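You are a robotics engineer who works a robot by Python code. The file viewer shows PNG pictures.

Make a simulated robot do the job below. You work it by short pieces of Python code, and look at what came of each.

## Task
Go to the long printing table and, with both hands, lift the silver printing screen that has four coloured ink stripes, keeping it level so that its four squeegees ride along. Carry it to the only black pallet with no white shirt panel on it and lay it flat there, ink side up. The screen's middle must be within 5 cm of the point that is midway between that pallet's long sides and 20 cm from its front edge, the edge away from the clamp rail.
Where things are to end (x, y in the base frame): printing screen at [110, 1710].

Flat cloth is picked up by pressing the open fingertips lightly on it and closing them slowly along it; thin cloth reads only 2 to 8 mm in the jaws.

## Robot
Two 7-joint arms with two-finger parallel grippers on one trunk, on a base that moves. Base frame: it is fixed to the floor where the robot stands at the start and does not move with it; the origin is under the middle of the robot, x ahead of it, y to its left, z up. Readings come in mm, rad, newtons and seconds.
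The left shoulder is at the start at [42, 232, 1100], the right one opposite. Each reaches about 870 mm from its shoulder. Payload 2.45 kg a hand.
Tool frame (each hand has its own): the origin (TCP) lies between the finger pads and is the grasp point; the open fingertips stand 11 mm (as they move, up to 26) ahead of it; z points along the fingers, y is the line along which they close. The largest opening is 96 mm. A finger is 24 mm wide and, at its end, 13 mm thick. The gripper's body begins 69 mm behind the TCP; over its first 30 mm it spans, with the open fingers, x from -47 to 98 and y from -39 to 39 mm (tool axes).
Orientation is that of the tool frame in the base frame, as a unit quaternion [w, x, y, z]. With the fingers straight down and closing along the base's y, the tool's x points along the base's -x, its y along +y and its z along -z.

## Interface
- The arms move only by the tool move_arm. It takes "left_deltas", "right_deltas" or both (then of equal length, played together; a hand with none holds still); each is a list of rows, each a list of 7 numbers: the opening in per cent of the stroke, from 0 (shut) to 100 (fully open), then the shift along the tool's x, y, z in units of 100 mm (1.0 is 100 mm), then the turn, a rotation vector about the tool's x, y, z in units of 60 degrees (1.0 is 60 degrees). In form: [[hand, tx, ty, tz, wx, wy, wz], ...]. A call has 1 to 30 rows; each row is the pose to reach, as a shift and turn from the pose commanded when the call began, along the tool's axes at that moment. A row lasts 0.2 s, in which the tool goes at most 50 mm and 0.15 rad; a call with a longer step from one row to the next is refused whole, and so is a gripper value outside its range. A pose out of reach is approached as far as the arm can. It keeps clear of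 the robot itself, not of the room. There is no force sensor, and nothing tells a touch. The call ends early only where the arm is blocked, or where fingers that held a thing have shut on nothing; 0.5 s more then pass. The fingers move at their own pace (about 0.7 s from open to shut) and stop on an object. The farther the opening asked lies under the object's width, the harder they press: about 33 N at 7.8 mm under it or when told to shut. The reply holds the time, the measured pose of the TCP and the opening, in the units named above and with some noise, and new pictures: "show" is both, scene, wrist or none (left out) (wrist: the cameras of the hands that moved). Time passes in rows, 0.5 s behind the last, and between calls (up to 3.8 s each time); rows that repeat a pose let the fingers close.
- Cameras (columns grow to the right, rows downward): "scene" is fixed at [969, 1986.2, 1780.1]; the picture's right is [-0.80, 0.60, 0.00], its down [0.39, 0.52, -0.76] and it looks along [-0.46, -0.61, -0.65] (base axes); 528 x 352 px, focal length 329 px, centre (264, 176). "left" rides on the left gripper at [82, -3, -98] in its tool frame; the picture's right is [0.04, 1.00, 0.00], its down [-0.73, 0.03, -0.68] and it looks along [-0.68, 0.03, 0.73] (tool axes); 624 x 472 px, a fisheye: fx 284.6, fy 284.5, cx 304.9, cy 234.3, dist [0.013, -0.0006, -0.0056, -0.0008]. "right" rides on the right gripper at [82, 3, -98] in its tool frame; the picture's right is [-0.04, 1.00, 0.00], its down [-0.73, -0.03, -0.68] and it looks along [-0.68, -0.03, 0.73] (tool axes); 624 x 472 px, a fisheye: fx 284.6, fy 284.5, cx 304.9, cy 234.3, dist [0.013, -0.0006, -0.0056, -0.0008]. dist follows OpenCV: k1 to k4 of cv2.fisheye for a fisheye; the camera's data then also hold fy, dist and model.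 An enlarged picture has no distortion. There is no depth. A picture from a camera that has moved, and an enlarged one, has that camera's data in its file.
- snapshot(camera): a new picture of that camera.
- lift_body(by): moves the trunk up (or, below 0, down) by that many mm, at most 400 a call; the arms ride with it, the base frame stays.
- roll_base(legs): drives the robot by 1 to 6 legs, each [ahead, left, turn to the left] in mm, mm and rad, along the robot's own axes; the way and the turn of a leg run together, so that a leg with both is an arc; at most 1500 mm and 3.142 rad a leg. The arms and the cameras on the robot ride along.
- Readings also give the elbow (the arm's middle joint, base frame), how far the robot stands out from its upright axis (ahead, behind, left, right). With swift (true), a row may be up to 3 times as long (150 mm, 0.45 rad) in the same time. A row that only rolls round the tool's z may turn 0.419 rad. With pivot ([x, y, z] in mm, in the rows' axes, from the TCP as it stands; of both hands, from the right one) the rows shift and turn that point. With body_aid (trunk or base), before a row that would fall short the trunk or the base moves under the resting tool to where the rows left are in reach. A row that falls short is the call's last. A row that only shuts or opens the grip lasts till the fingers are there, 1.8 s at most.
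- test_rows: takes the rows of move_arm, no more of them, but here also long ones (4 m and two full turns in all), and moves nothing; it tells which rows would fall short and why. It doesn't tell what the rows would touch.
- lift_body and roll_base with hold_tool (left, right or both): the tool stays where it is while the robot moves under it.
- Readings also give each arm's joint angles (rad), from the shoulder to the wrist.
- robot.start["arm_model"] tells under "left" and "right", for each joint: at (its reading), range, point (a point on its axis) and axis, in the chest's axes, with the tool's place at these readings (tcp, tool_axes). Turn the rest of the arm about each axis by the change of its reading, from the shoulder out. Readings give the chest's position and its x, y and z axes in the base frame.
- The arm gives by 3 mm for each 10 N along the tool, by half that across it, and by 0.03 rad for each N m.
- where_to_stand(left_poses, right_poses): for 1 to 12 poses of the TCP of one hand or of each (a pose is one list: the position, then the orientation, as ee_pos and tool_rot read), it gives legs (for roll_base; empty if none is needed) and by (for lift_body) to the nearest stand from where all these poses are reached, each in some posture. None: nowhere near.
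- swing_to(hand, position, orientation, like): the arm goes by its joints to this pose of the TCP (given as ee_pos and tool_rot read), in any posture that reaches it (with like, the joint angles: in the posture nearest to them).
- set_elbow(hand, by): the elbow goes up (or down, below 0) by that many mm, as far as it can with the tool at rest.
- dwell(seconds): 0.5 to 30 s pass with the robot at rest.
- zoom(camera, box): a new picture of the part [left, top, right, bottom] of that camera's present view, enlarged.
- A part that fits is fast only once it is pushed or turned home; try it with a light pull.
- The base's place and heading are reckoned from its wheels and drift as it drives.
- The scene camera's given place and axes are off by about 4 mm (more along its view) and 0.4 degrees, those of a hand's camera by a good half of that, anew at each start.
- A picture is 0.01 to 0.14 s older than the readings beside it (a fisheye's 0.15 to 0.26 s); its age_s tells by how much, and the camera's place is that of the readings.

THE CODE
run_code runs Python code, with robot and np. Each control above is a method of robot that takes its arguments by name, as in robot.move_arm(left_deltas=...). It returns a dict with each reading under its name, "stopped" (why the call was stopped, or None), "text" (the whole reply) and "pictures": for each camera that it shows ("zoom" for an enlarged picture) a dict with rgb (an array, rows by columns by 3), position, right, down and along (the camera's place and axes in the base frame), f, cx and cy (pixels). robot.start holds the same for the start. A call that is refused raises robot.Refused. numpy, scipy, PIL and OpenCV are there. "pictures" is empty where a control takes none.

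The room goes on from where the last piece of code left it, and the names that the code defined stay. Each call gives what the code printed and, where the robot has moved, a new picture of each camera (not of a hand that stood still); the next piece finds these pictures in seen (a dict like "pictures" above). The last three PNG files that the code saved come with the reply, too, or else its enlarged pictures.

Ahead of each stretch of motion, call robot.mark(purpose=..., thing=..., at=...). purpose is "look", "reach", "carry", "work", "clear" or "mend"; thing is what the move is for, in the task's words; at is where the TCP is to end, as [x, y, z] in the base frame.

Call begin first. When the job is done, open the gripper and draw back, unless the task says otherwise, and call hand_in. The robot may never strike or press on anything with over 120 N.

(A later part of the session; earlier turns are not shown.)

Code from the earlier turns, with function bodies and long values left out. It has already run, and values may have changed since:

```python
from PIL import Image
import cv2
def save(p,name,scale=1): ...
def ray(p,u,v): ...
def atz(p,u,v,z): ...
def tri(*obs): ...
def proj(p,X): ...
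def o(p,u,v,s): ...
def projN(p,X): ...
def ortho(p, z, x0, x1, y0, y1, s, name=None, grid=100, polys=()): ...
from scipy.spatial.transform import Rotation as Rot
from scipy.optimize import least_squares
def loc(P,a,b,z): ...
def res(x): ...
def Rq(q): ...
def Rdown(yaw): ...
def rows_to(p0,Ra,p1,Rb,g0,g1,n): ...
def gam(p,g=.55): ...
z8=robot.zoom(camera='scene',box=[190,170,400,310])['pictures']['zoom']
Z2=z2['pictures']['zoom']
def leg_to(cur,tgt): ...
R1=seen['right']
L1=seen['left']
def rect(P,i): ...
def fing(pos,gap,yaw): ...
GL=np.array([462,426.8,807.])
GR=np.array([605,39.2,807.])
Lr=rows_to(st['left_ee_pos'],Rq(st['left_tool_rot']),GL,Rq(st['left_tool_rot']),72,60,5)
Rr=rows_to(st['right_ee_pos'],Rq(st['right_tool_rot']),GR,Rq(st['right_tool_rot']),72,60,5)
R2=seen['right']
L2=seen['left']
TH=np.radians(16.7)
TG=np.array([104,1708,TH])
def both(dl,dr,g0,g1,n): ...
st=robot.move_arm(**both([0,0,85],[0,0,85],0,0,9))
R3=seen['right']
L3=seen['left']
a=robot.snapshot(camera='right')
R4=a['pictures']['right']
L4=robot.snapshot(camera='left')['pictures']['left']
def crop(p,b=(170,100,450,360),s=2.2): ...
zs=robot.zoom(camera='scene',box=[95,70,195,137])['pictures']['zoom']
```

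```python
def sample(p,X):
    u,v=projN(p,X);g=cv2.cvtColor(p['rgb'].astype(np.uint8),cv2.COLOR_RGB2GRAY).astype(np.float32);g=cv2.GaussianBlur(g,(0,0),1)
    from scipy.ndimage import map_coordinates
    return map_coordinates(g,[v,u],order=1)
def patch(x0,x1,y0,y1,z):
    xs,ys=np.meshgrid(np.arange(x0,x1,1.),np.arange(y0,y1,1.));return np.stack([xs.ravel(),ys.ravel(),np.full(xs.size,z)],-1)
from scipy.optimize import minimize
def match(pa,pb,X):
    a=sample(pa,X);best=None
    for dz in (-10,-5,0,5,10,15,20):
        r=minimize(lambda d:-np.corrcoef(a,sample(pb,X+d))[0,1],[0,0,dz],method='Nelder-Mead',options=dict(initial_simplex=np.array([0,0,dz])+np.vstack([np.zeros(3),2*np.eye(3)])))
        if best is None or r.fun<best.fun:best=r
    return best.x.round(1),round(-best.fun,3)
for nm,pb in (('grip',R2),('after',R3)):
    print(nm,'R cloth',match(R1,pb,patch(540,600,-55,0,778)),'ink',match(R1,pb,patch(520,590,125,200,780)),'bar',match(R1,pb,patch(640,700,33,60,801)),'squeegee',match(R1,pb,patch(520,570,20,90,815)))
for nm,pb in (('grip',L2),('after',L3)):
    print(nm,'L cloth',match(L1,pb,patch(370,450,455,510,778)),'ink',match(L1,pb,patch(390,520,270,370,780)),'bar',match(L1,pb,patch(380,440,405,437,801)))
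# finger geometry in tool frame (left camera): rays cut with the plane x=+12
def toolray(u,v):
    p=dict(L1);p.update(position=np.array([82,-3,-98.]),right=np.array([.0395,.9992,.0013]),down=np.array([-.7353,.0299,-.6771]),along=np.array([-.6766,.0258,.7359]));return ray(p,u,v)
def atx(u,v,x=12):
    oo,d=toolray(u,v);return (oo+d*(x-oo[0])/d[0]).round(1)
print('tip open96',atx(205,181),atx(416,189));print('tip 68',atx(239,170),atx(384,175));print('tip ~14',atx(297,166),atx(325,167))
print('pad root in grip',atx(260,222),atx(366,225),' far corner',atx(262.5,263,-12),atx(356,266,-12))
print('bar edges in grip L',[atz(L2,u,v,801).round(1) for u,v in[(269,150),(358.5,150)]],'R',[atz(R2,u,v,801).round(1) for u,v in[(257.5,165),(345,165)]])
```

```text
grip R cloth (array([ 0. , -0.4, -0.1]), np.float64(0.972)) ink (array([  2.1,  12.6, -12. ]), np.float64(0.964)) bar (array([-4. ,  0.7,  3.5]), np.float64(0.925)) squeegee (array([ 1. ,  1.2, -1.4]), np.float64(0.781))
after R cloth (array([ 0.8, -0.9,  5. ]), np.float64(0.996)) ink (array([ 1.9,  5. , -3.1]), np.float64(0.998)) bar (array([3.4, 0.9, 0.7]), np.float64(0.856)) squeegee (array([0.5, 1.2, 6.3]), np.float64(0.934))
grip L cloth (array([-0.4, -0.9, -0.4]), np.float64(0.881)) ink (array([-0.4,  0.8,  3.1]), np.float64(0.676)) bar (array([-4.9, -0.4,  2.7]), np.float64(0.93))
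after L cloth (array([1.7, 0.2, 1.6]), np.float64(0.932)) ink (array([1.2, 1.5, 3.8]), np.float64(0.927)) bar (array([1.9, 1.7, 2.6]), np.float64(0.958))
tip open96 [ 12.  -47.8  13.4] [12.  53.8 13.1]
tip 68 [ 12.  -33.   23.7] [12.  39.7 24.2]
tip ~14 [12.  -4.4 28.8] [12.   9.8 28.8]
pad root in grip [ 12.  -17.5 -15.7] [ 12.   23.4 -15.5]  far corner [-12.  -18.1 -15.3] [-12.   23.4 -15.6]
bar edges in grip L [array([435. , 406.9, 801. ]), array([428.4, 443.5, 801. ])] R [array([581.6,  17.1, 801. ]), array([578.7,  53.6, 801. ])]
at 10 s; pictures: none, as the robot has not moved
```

```python
GL=np.array([449,426.3,805.]);GR=np.array([602,39.8,805.])
robot.mark(purpose='mend',thing='printing screen',at=GR.tolist())
Lr=rows_to(st['left_ee_pos'],Rq(st['left_tool_rot']),GL,Rq(st['left_tool_rot']),60,60,8)
Rr=rows_to(st['right_ee_pos'],Rq(st['right_tool_rot']),GR,Rq(st['right_tool_rot']),60,60,8)
for g in (45,24):
    Lr.append([g]+Lr[-1][1:]);Rr.append([g]+Rr[-1][1:])
st=robot.move_arm(left_deltas=Lr,right_deltas=Rr);print(st['text'])
zg=robot.zoom(camera='scene',box=[95,70,195,137])['pictures']['zoom'];save(zg,'c.png',2)
zg2=robot.zoom(camera='scene',box=[60,75,220,181])['pictures']['zoom']
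```

```text
t: 13.0
left_ee_pos: [448.5, 426.7, 808.5]
left_tool_rot: [0.002, -0.065, 0.998, -0.002]
left_finger_gap: 36.0
left_joint angles: [1.234, 0.757, -1.229, 1.81, 1.267, -1.665, 0.979]
left_elbow: [213.9, 644.3, 993.5]
right_ee_pos: [599.6, 39.8, 808.7]
right_tool_rot: [0.003, -0.066, 0.998, 0.004]
right_finger_gap: 36.0
right_joint angles: [1.471, 0.599, -1.484, 1.361, -1.731, 1.496, -2.377]
right_elbow: [374.3, -189.6, 1042.0]
left joints allow a turn about the tool's z of: [4.014, -2.094]
right joints allow a turn about the tool's z of: [5.411, -0.524]
trunk travel left (down, up): [-269.0, 297.0]
robot x, y, heading: [-11.3, 163.7, 0.133]
stands out: [643.0, 300.0, 524.0, 472.0]
chest position: [11.4, 164.9, 1102.4]
chest axes: [[0.9852, 0.1334, -0.1073], [-0.1342, 0.991, -0.0001], [0.1063, 0.0145, 0.9942]]
at 13 s; pictures: scene, right, left, c.png
```

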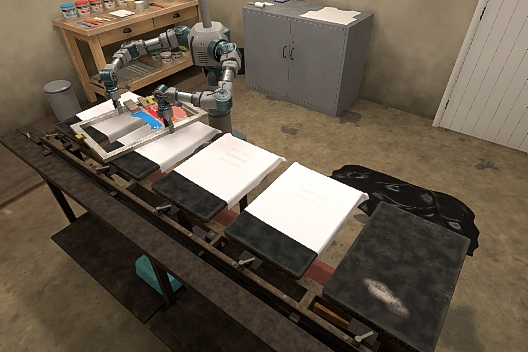

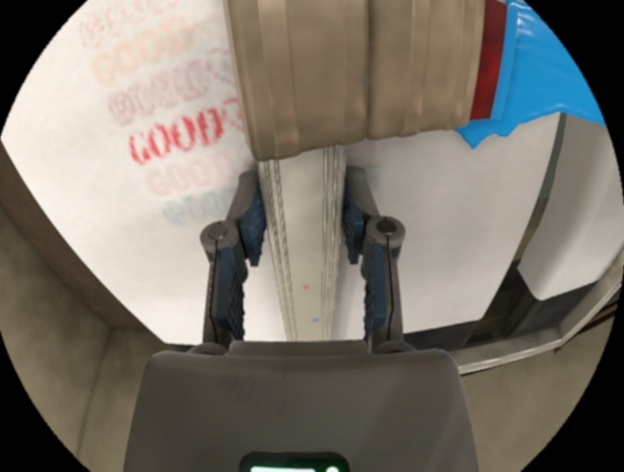

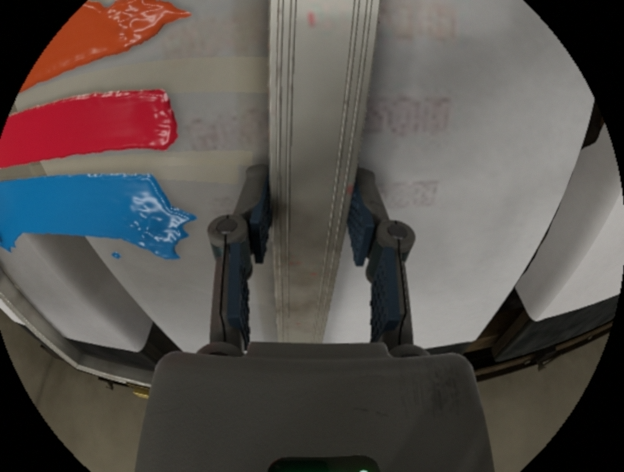

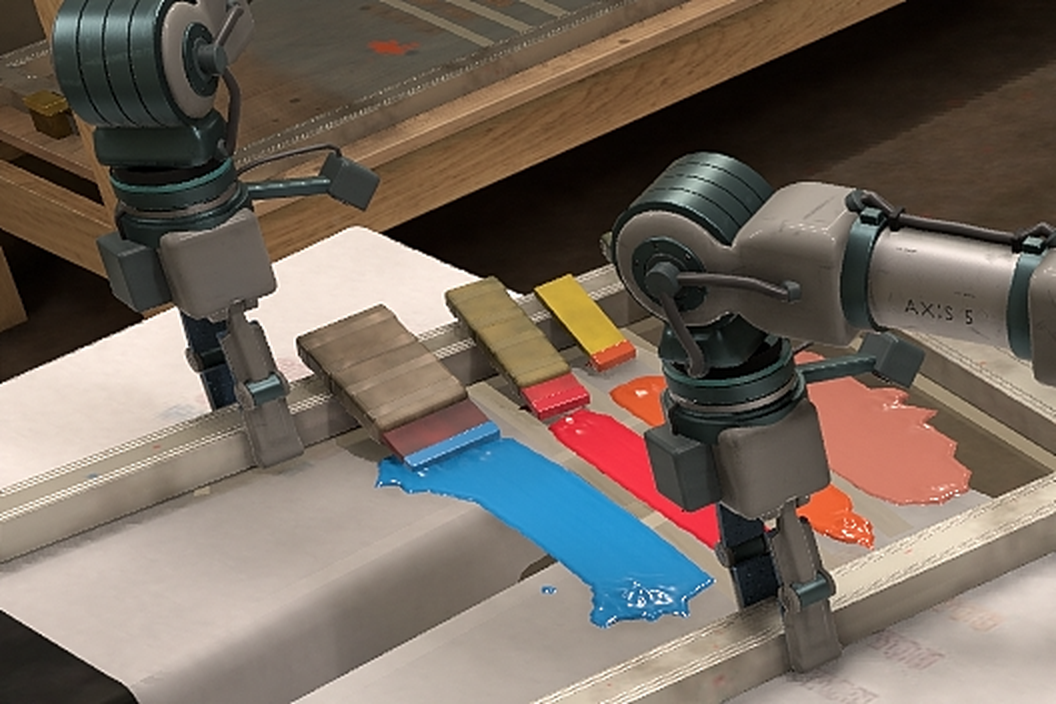

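```python
R5=seen['right'];L5=seen['left'];grip=dict(st)
robot.mark(purpose='carry',thing='printing screen',at=loc(TG,33,-202,809).tolist())
st=robot.move_arm(**both([0,0,18],[0,0,18],24,24,4));print(st['text'])
zh=robot.zoom(camera='scene',box=[95,70,195,137])['pictures']['zoom'];save(zh,'c.png',2)
zh2=robot.zoom(camera='scene',box=[60,75,220,181])['pictures']['zoom'];save(zg2,'a.png',2.5);save(zh2,'b.png',2.5)
```

```text
t: 14.3
left_ee_pos: [448.4, 426.5, 822.3]
left_tool_rot: [0.001, -0.068, 0.998, -0.002]
left_finger_gap: 36.0
left_joint angles: [1.253, 0.764, -1.211, 1.836, 1.29, -1.695, 0.997]
left_elbow: [213.3, 646.8, 1001.6]
right_ee_pos: [600.4, 38.8, 823.9]
right_tool_rot: [0.002, -0.069, 0.998, 0.004]
right_finger_gap: 36.0
right_joint angles: [1.496, 0.607, -1.475, 1.382, -1.717, 1.524, -2.37]
right_elbow: [374.8, -193.3, 1047.3]
left joints allow a turn about the tool's z of: [4.014, -2.094]
right joints allow a turn about the tool's z of: [5.411, -0.524]
trunk travel left (down, up): [-269.0, 297.0]
robot x, y, heading: [-11.2, 163.8, 0.133]
stands out: [645.0, 300.0, 526.0, 475.0]
chest position: [15.7, 165.4, 1100.3]
chest axes: [[0.9849, 0.1333, -0.1108], [-0.1342, 0.991, 0.0], [0.1098, 0.0149, 0.9938]]
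at 14 s; pictures: scene, right, left, c.png, a.png, b.png
```

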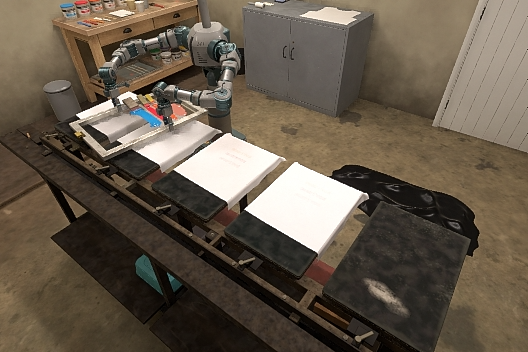

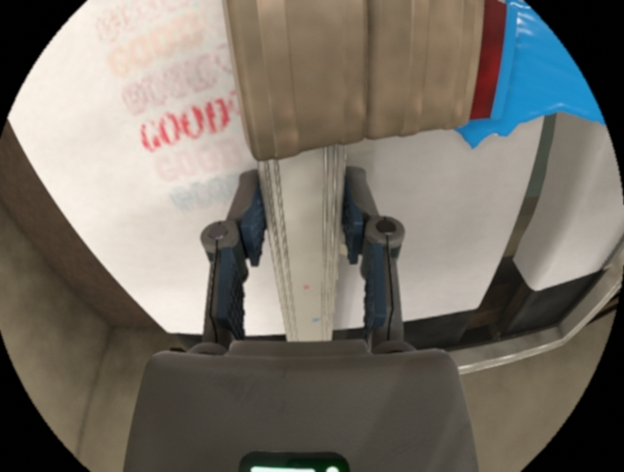

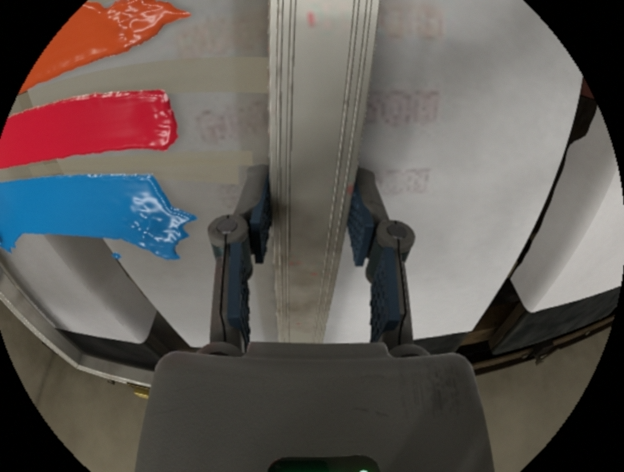

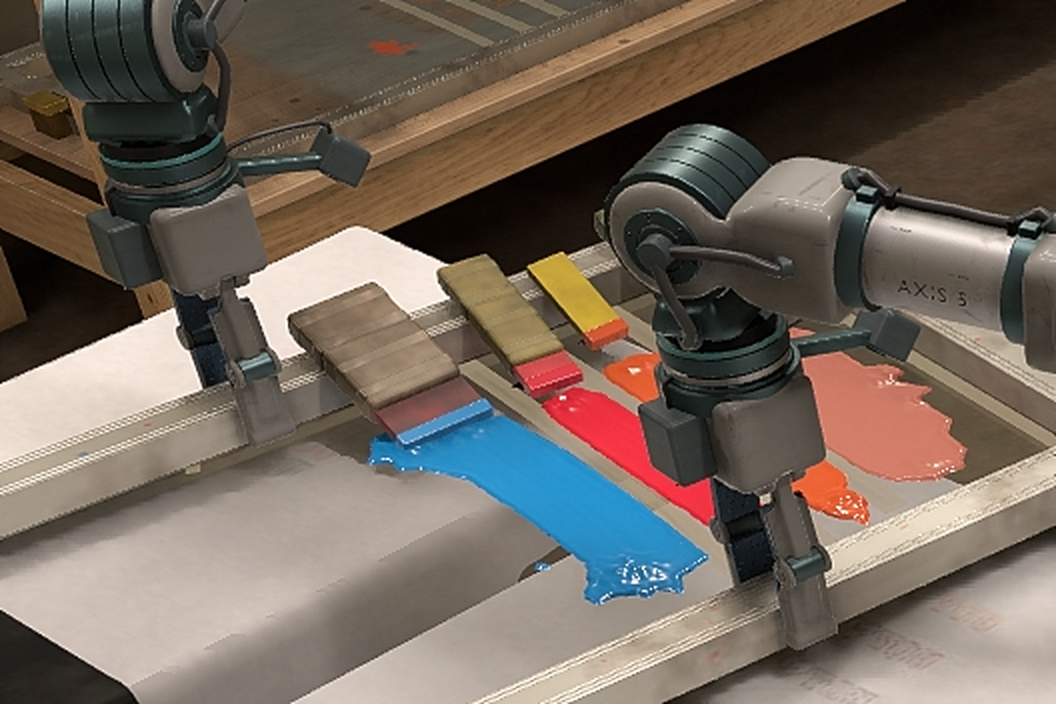

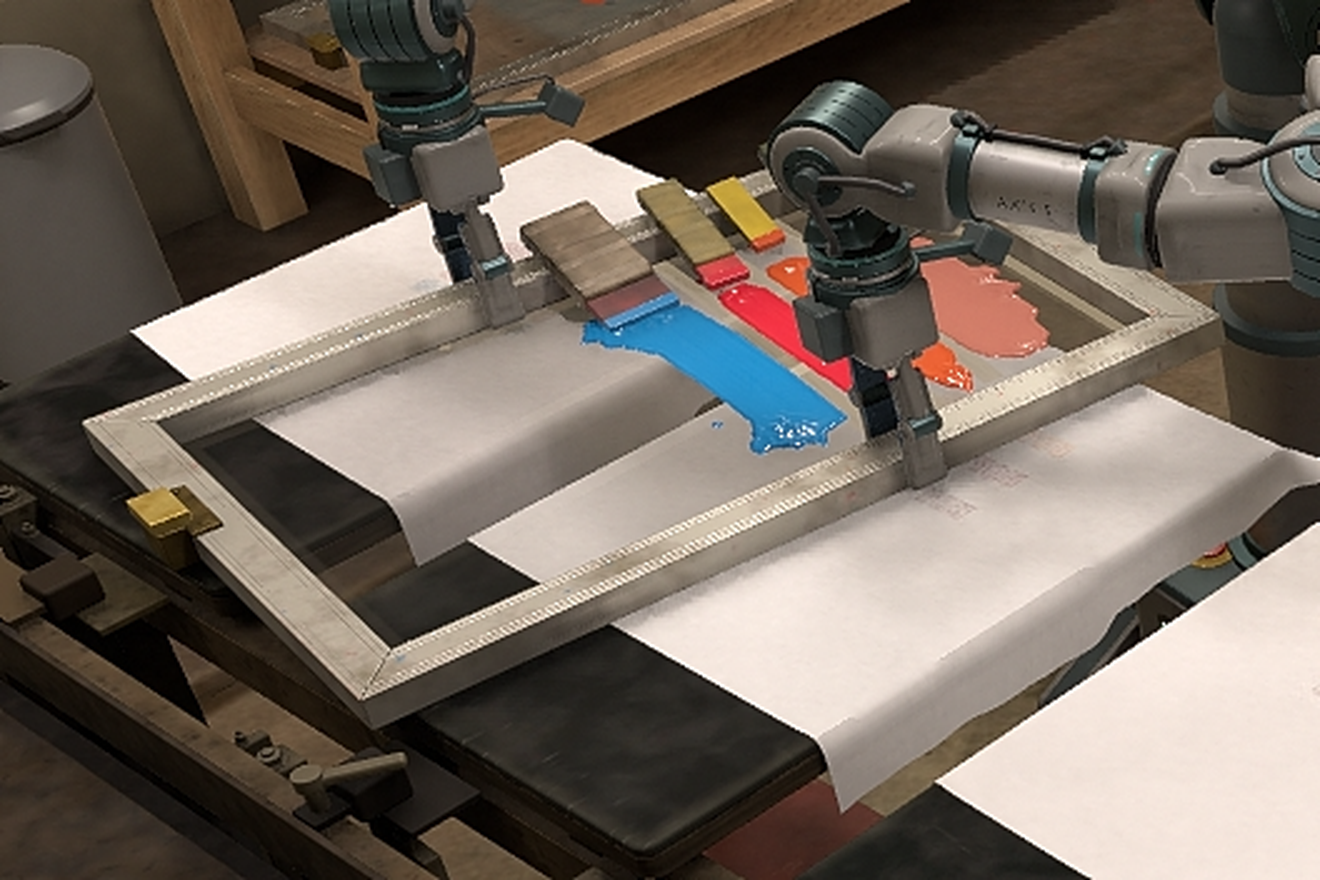

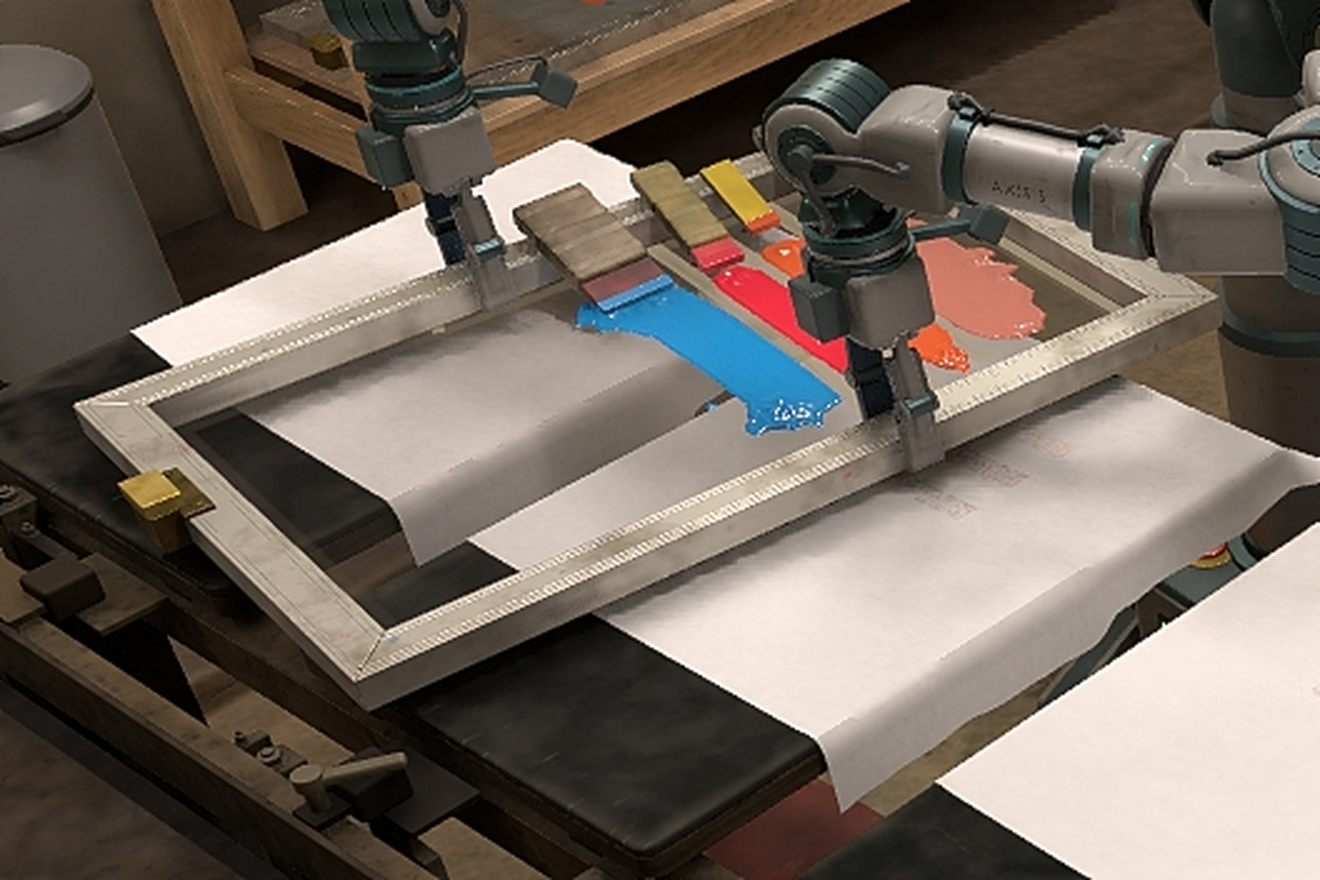

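```python
R6=seen['right'];L6=seen['left']
def shift(pa,pb,box):
    g=lambda p:cv2.GaussianBlur(p['rgb'].astype(np.float32)[...,0]-p['rgb'].astype(np.float32)[...,2]*.7,(0,0),1)
    from scipy.ndimage import map_coordinates
    u,v=np.meshgrid(np.arange(box[0],box[2],1.),np.arange(box[1],box[3],1.));a=map_coordinates(g(pa),[v,u],order=1).ravel();B=g(pb)
    r=minimize(lambda d:-np.corrcoef(a,map_coordinates(B,[v+d[1],u+d[0]],order=1).ravel())[0,1],[0,0],method='Nelder-Mead',options=dict(initial_simplex=[[0,0],[1,0],[0,-1]]))
    return r.x.round(2),round(-r.fun,3)
def slip(R,L): print('R',shift(R5,R,(450,90,560,160)),shift(R5,R,(240,110,350,170)),'L',shift(L5,L,(120,80,210,270)))
slip(R6,L6)
za=robot.zoom(camera='left',box=[470,260,620,400])['pictures']['zoom'];save(gam(za),'a.png',1.6)
zb=robot.zoom(camera='scene',box=[80,140,200,220])['pictures']['zoom'];save(gam(zb),'b.png',2)
save(gam(L1),'c.png',2)
```

```text
R (array([ 0.13, -0.33]), np.float64(0.99)) (array([0.08, 0.38]), np.float64(0.937)) L (array([0.22, 0.31]), np.float64(0.999))
at 14 s; pictures: a.png, b.png, c.png
```

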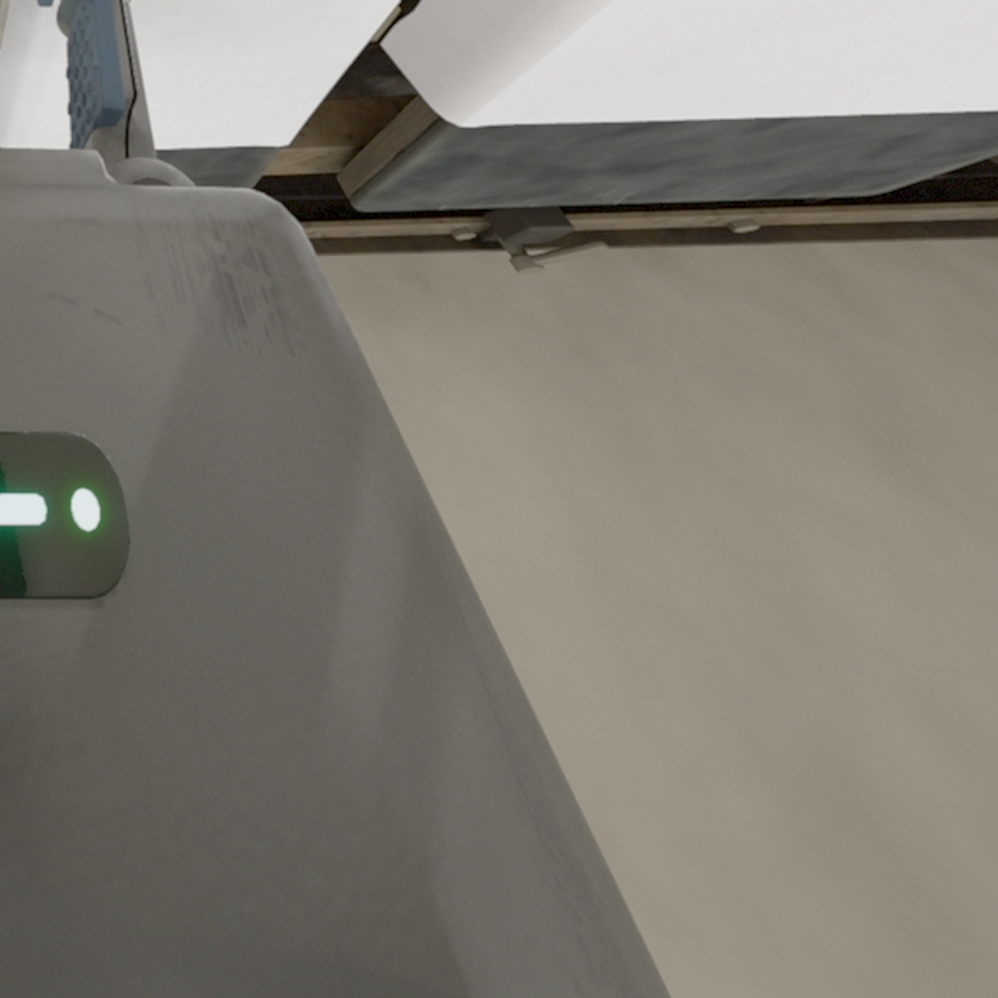

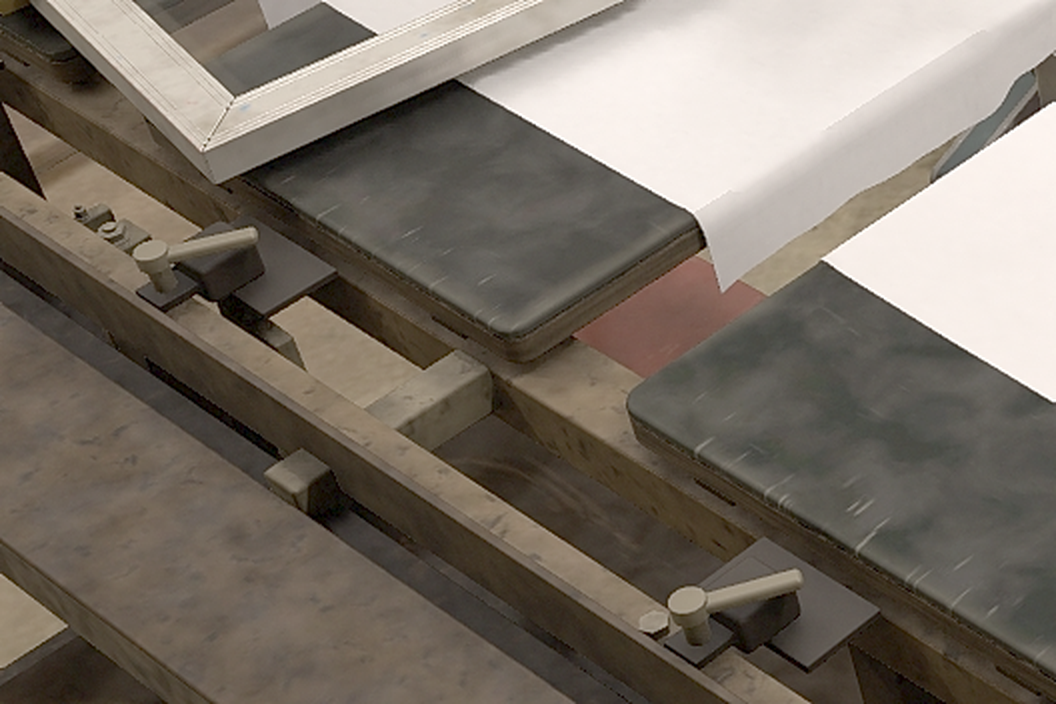

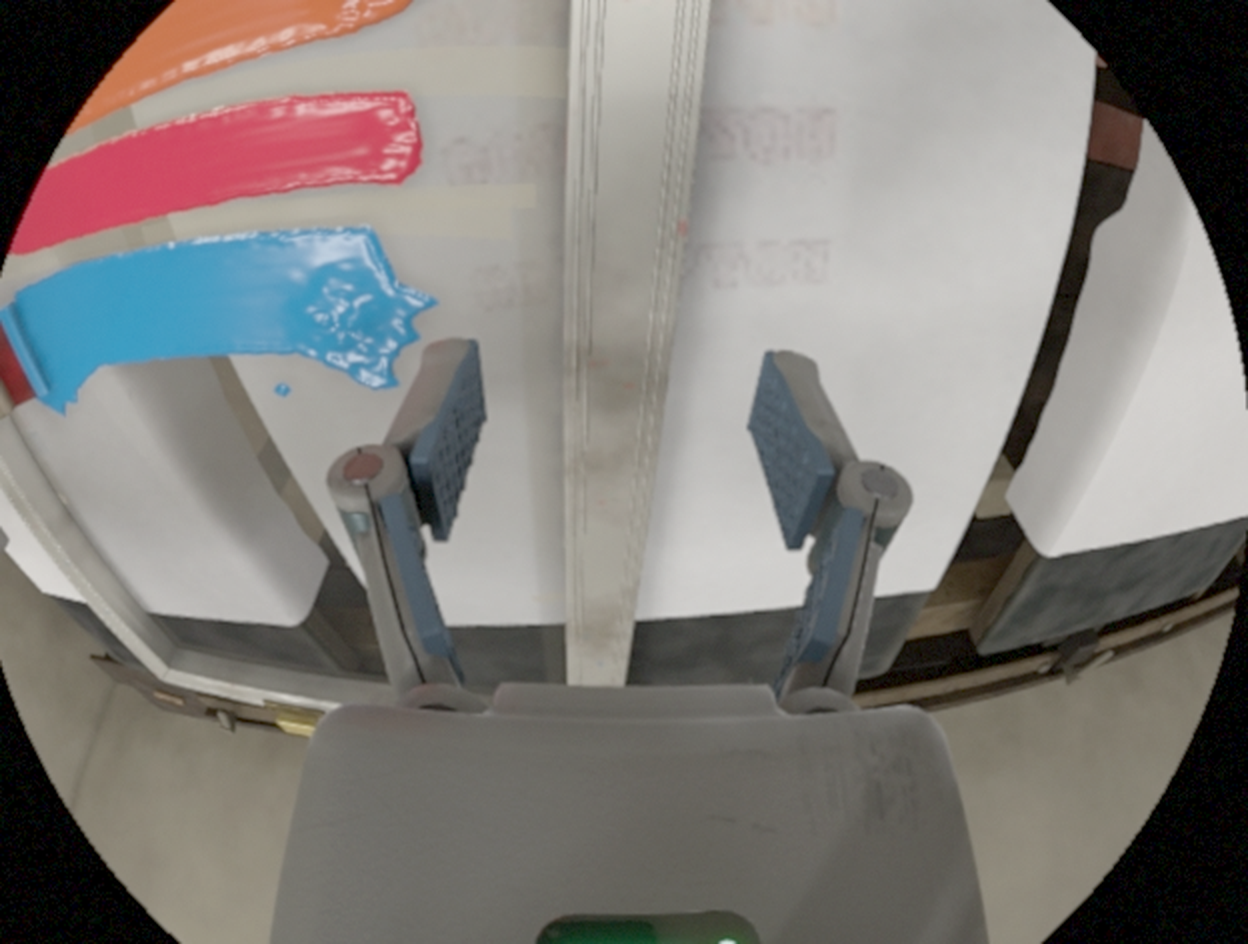

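```python
nT=np.array([np.cos(TH),np.sin(TH),0]);tT=np.array([-np.sin(TH),np.cos(TH),0])
for nm,a,b in [('knob',(528,268),(687,600)),('lever tip',(606,246),(799,577)),('cloth corner',(457,126),(822,261)),('pallet corner',(357,207),(630,400))]:
    X,e=tri(o(za,*a,1.6),o(zb,*b,2));print(nm,X,e,'d',round(X@nT))
for nm,(u,v) in dict(p2=(511,337),p3=(700,455),p3b=(1040,660)).items(): print(nm,round(atz(*o(zb,u,v,2),778)@nT))
print([round(atz(*o(z8,u,v,2),778)@nT) for u,v in[(60,245),(200,330),(530,535),(690,632)]])
fr=atz(Z2,227,41,778);fl=atz(Z2,411,121,778);print((fr+fl)/2+200*nT,fr@nT,fl@nT,fr@tT,fl@tT, np.array([110,1710,0])@nT,np.array([110,1710,0])@tT)
```

```text
knob [748.8 968.4 800.2] [0.8, 0.8] d 995
lever tip [698.7 983.8 797.5] [1.9, 1.9] d 952
cloth corner [581.8 749.7 780.4] [0.7, 0.7] d 773
pallet corner [709.6 791.4 777.6] [0.4, 0.4] d 907
p2 912
p3 914
p3b 912
[918, 917, 918, 918]
[  94.50269826 1708.2474619   778.        ] 380.68763965907533 382.11173814484545 1430.2342375473274 1787.8487650009963 596.7469633759921 1606.2668090020202
at 14 s; pictures: none, as the robot has not moved
```

```python
st=robot.move_arm(**both([0,0,37],[0,0,36],24,24,5),show='wrist');print(st['text'])
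slip(st['pictures']['right'],st['pictures']['left'])
zh2=robot.zoom(camera='scene',box=[60,65,220,171])['pictures']['zoom'];save(zh2,'b.png',2.5)
```

```text
t: 15.6
left_ee_pos: [449.9, 426.7, 860.3]
left_tool_rot: [-0.001, -0.067, 0.998, 0.002]
left_finger_gap: 36.0
left_joint angles: [1.326, 0.764, -1.196, 1.847, 1.356, -1.758, 1.012]
left_elbow: [220.3, 650.9, 1022.8]
right_ee_pos: [602.3, 39.4, 857.8]
right_tool_rot: [-0.001, -0.066, 0.998, 0.005]
right_finger_gap: 36.0
right_joint angles: [1.545, 0.611, -1.452, 1.395, -1.681, 1.585, -2.363]
right_elbow: [378.4, -194.6, 1064.2]
left joints allow a turn about the tool's z of: [4.014, -2.094]
right joints allow a turn about the tool's z of: [5.411, -0.524]
trunk travel left (down, up): [-269.0, 297.0]
robot x, y, heading: [-11.3, 163.8, 0.133]
stands out: [646.0, 300.0, 526.0, 477.0]
chest position: [15.8, 165.5, 1099.8]
chest axes: [[0.9848, 0.1333, -0.1114], [-0.1342, 0.991, -0.0001], [0.1104, 0.015, 0.9938]]
R (array([ 0.39, -0.34]), np.float64(0.986)) (array([-0.88, -0.45]), np.float64(0.931)) L (array([0.23, 0.38]), np.float64(0.998))
at 16 s; pictures: scene, right, left, b.png
```

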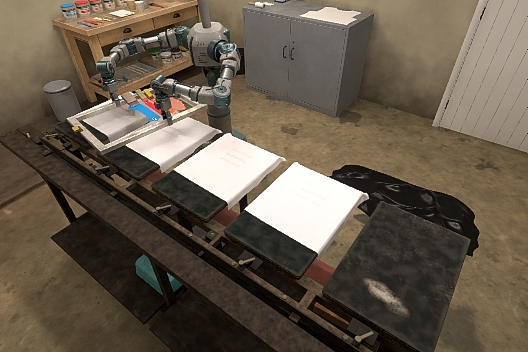

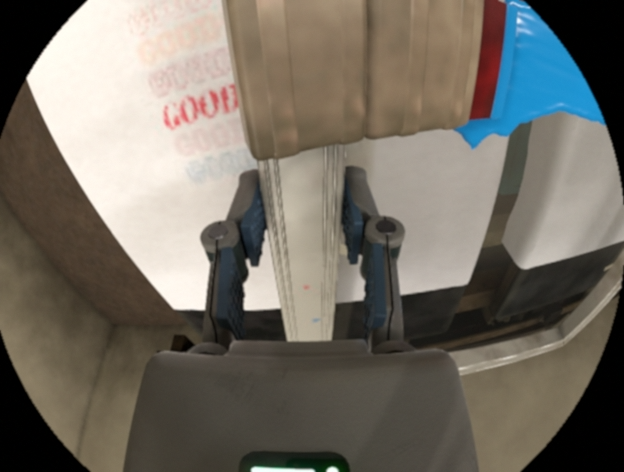

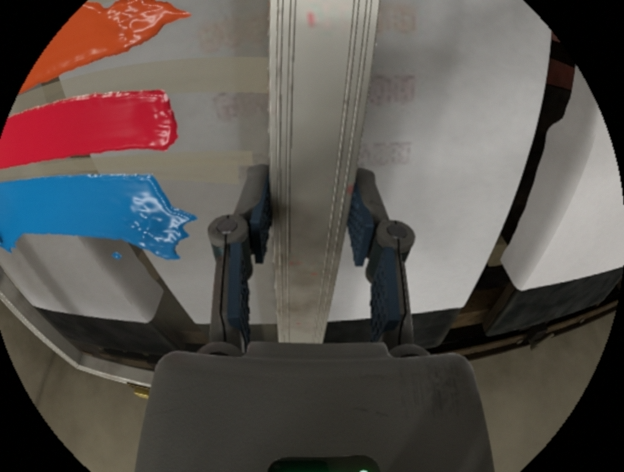

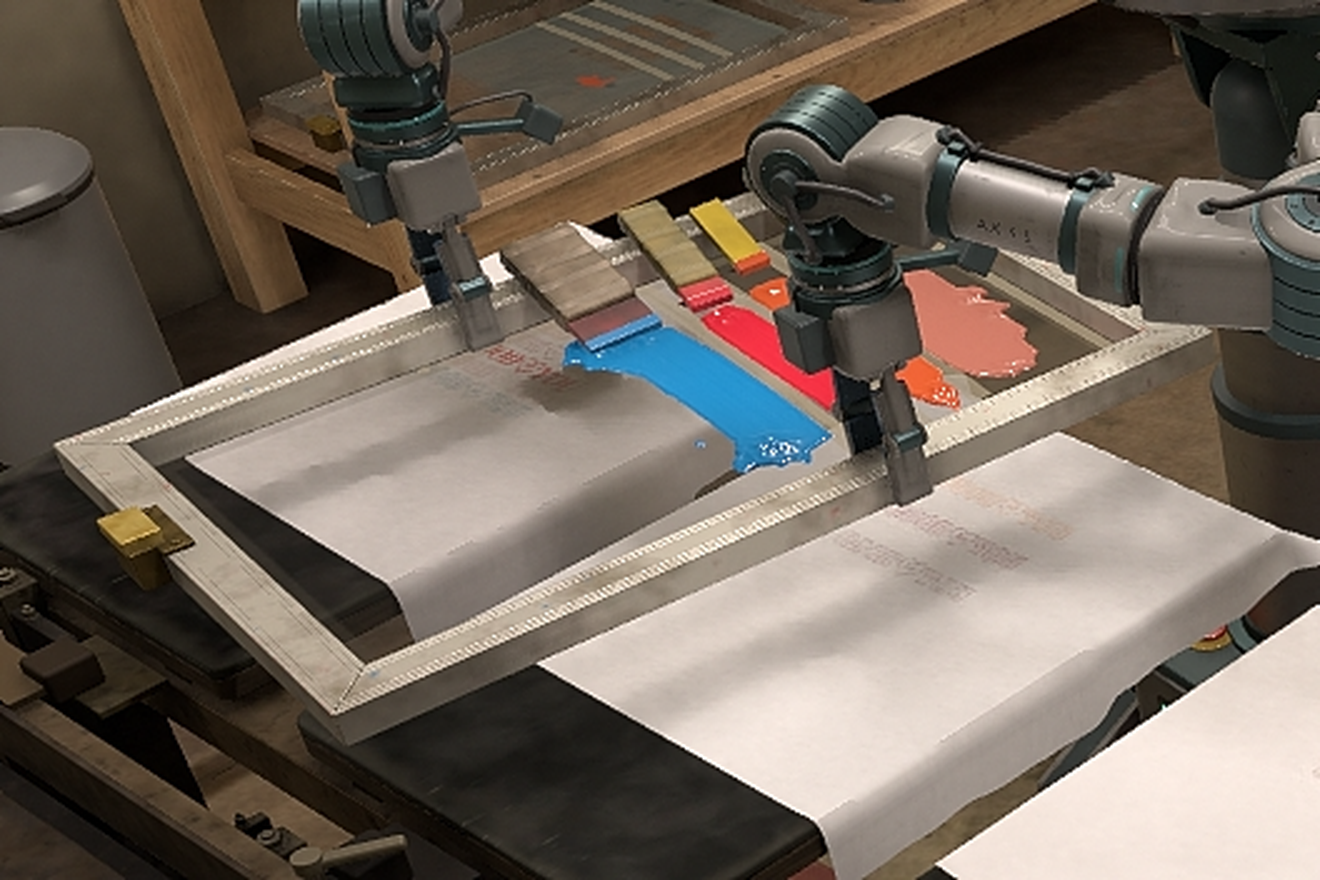

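```python
cur=np.array(st['robot x, y, heading']);TG=np.array([103,1709,TH])
E=loc(TG,-557.4,2,0)[:2];M=cur[:2]+(E-cur[:2])*0.4
legs=[leg_to(cur,[*M,TH]),leg_to([*M,TH],[*E,TH])];print(legs)
st=robot.roll_base(legs=legs);print(st['text'])
R7=robot.snapshot(camera='right')['pictures']['right'];L7=robot.snapshot(camera='left')['pictures']['left'];slip(R7,L7)
zt=robot.zoom(camera='scene',box=[258,150,528,352])['pictures']['zoom'];save(zt,'b.png',2.5)
```

```text
[[-47.48367694736064, 578.3358646386166, 0.158469985083053], [-2.3348481404433414, 869.5092069696951, 0.0]]
t: 23.0
left_ee_pos: [-58.2, 1898.7, 859.6]
left_tool_rot: [0.001, -0.161, 0.987, 0.0]
left_finger_gap: 36.0
left_joint angles: [1.328, 0.761, -1.199, 1.848, 1.353, -1.758, 1.016]
left_elbow: [-324.1, 2069.0, 1017.0]
right_ee_pos: [164.5, 1548.9, 857.7]
right_tool_rot: [0.0, -0.16, 0.987, 0.003]
right_finger_gap: 36.0
right_joint angles: [1.545, 0.616, -1.452, 1.396, -1.681, 1.583, -2.365]
right_elbow: [-11.2, 1272.2, 1065.6]
trunk travel left (down, up): [-269.0, 298.0]
robot x, y, heading: [-462.4, 1547.6, 0.322]
stands out: [645.0, 299.0, 529.0, 474.0]
chest position: [-435.4, 1562.9, 1100.6]
chest axes: [[0.9418, 0.3172, -0.1112], [-0.3197, 0.9475, -0.0048], [0.1038, 0.04, 0.9938]]
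R (array([0.25, 0.22]), np.float64(0.98)) (array([16.32, -1.57]), np.float64(0.587)) L (array([0.32, 0.73]), np.float64(0.972))
at 23 s; pictures: scene, right, left, b.png
```

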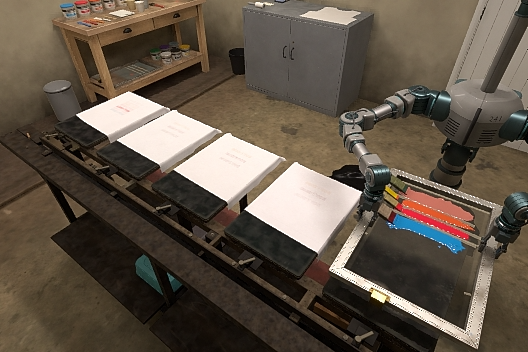

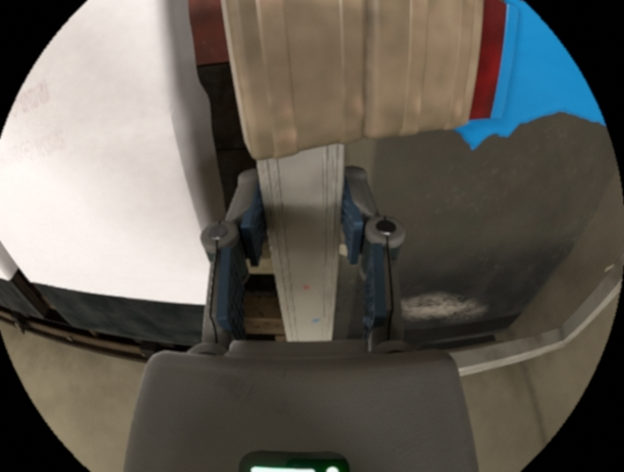

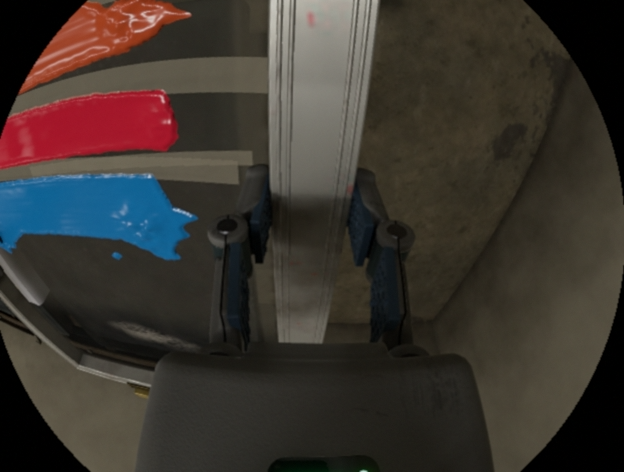

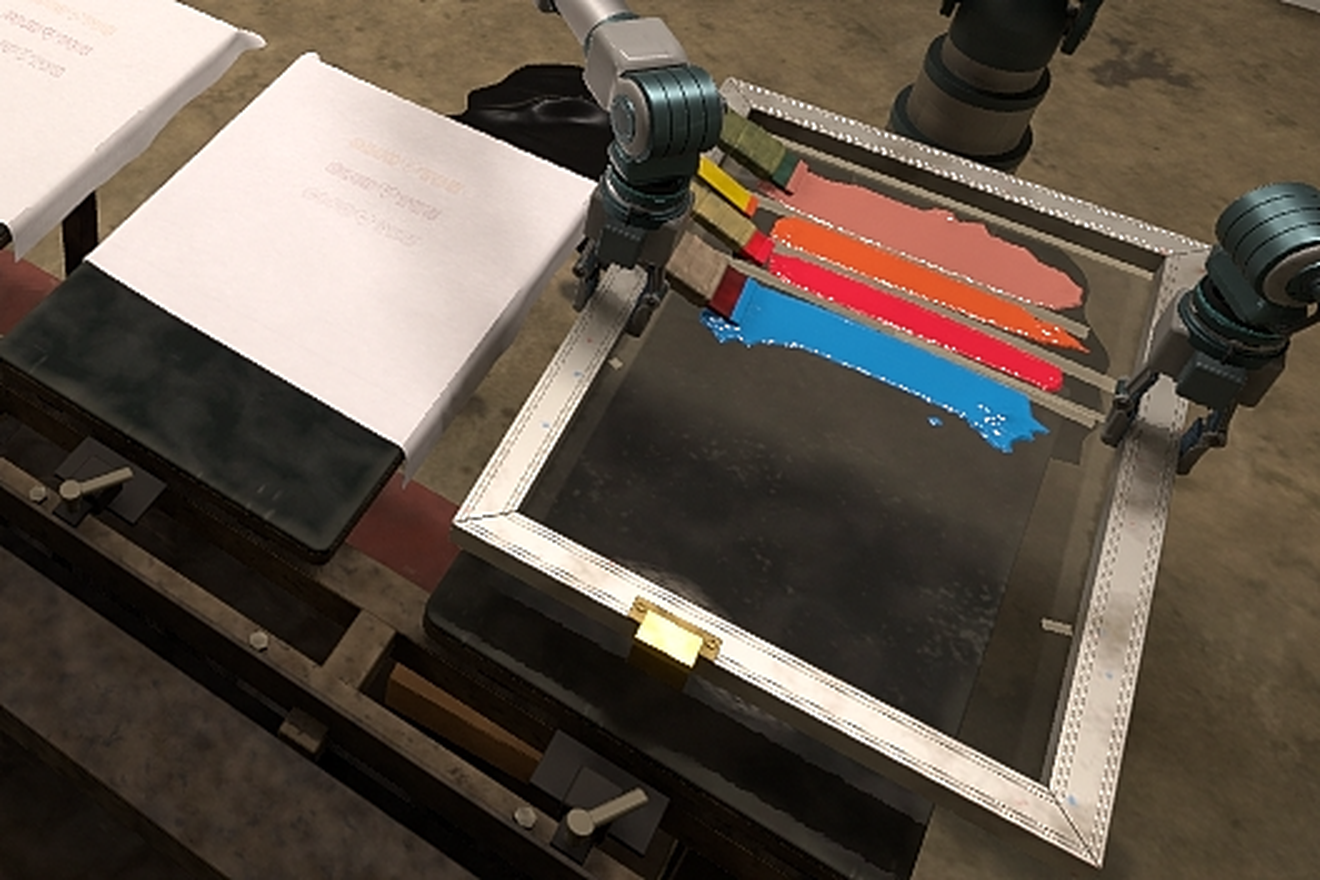

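```python
ob2=[(o(zt,453,522,2.5),1,-1,0),(o(zt,517,511,2.5),1,-1,1),(o(zt,1103,866,2.5),1,1,0),(o(zt,1048,788,2.5),1,1,1),(o(zt,1166,258,2.5),-1,1,1),(o(zt,731,77,2.5),-1,-1,0)]
def fitpose(ob,x0):
    def r(x):
        out=[]
        for (p,u,v),a,b,i in ob:
            out+=list(proj(p,loc(x,a*(640/2-i*37),b*(440/2-i*37),x[3]))-[u,v])
        return out
    f=least_squares(r,x0);return f.x,np.abs(f.fun).max()
P,e=fitpose(ob2,[70,1720,.32,851]);print(P.round(3),np.degrees(P[2]),e)
print('odometry',loc(st['robot x, y, heading'],557.4,-2,0))
for zz in (778,P[3]-73):
    fr=atz(Z2,227,41,zz);fl=atz(Z2,411,121,zz);T=(fr+fl)/2+200*nT;print(zz,T,(T[:2]-P[:2])@nT[:2],(T[:2]-P[:2])@tT[:2])
ortho(gam(L7),778,-250,600,1350,2100,1.2,'a.png')
ortho(gam(R7),778,-150,700,1150,1900,1.2,'b.png')
```

```text
[5.514600e+01 1.726394e+03 3.230000e-01 8.544060e+02] 18.48612593203144 1.699279513115414
odometry [  66.98501407 1722.10004837    0.        ]
778 [  94.50269826 1708.2474619   778.        ] 32.4825752343326 -28.69059561975194
781.4055062495075 [  98.12557035 1709.38735883  781.40550625] 36.28020499595853 -28.639847105277823
at 23 s; pictures: a.png, b.png
```

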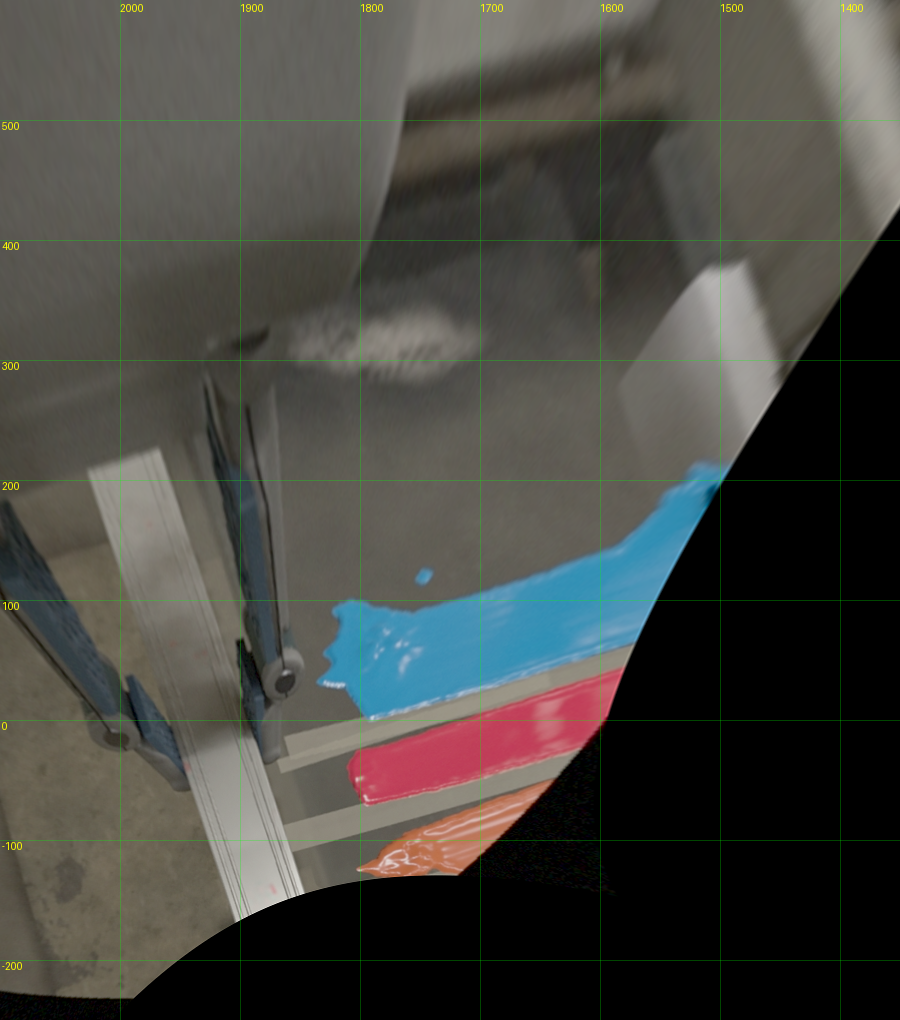

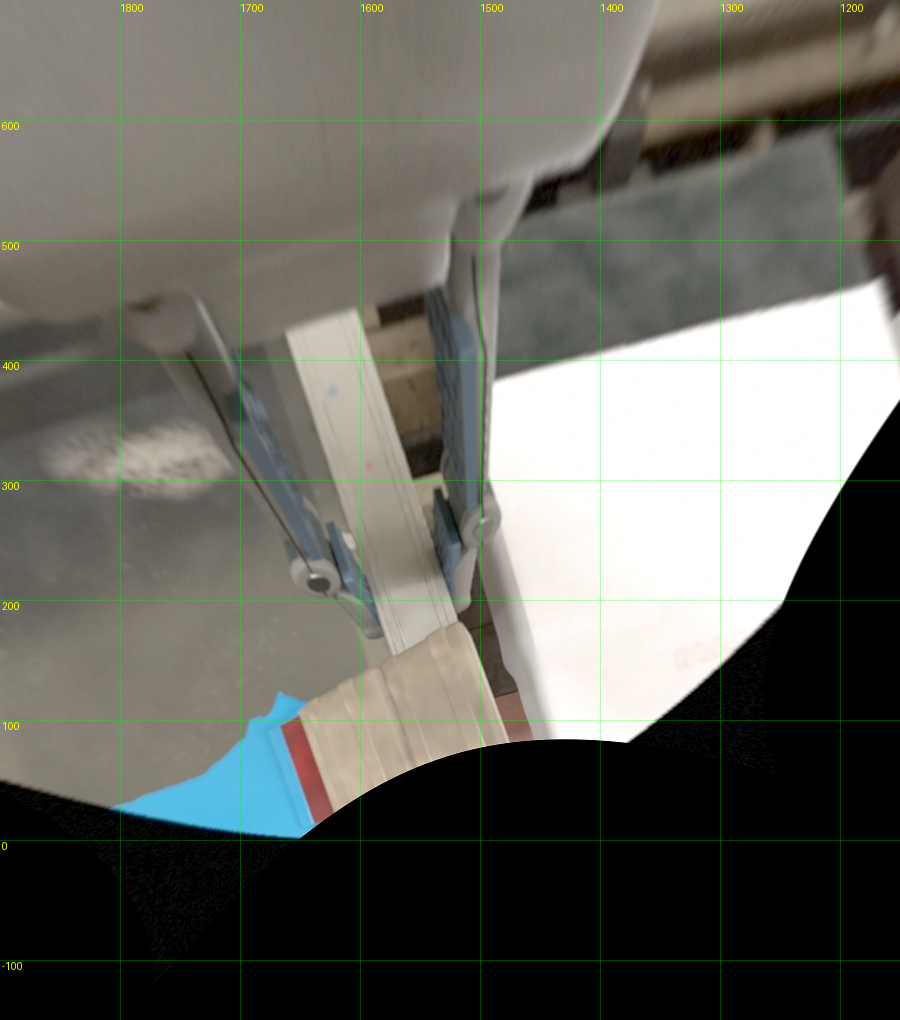

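```python
C=loc(st['robot x, y, heading'],557.4,-2,0);sh=np.array([42,-15,0.]);dy=-0.030
sm=lambda t:(lambda u:u*u*(3-2*u))(min(max(t,0),1))
def place_rows(h,dz,n=10):
    p0=np.array(st[h+'_ee_pos']);Ra=Rq(st[h+'_tool_rot']);out=[]
    for i in range(1,n+1):
        s=sm(i/7);z=sm((i-1)/(n-1));Rz=Rot.from_euler('z',dy*s)
        p=C+Rz.apply(p0-C)+sh*s+[0,0,dz*z]
        out.append([24.]+(Ra.inv().apply(p-p0)/100).tolist()+((Ra.inv()*Rz*Ra).as_rotvec()/np.radians(60)).tolist())
    return out,p
Lr,pl=place_rows('left',-55.5);Rr,pr=place_rows('right',-54.5);print(pl,pr)
t=robot.test_rows(left_deltas=Lr,right_deltas=Rr)['text'];print(t)
if 'every row is in reach' in t:
    robot.mark(purpose='carry',thing='printing screen',at=pr.tolist())
    st=robot.move_arm(left_deltas=Lr,right_deltas=Rr);print(st['text'])
    zt=robot.zoom(camera='scene',box=[258,150,528,352])['pictures']['zoom'];save(zt,'b.png',2.5)
```

```text
[ -10.84646708 1887.3755231   804.1       ] [ 201.26089946 1531.0529234   803.2       ]
every row is in reach
t: 25.2
left_ee_pos: [-11.7, 1884.9, 807.1]
left_tool_rot: [0.001, -0.145, 0.989, -0.002]
left_finger_gap: 36.0
left_joint angles: [1.281, 0.632, -1.246, 1.634, 1.257, -1.662, 0.902]
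left_elbow: [-294.5, 2041.9, 997.5]
right_ee_pos: [201.7, 1527.3, 807.5]
right_tool_rot: [0.0, -0.145, 0.989, 0.001]
right_finger_gap: 36.0
right_joint angles: [1.482, 0.572, -1.475, 1.201, -1.719, 1.496, -2.484]
right_elbow: [-11.3, 1285.5, 1047.0]
left joints allow a turn about the tool's z of: [3.84, -2.269]
right joints allow a turn about the tool's z of: [5.585, -0.524]
trunk travel left (down, up): [-269.0, 298.0]
robot x, y, heading: [-462.1, 1547.1, 0.322]
stands out: [673.0, 301.0, 489.0, 464.0]
chest position: [-434.7, 1558.5, 1101.4]
chest axes: [[0.9418, 0.3178, -0.1094], [-0.3198, 0.9475, -0.0002], [0.1036, 0.0352, 0.994]]
at 25 s; pictures: scene, right, left, b.png
```

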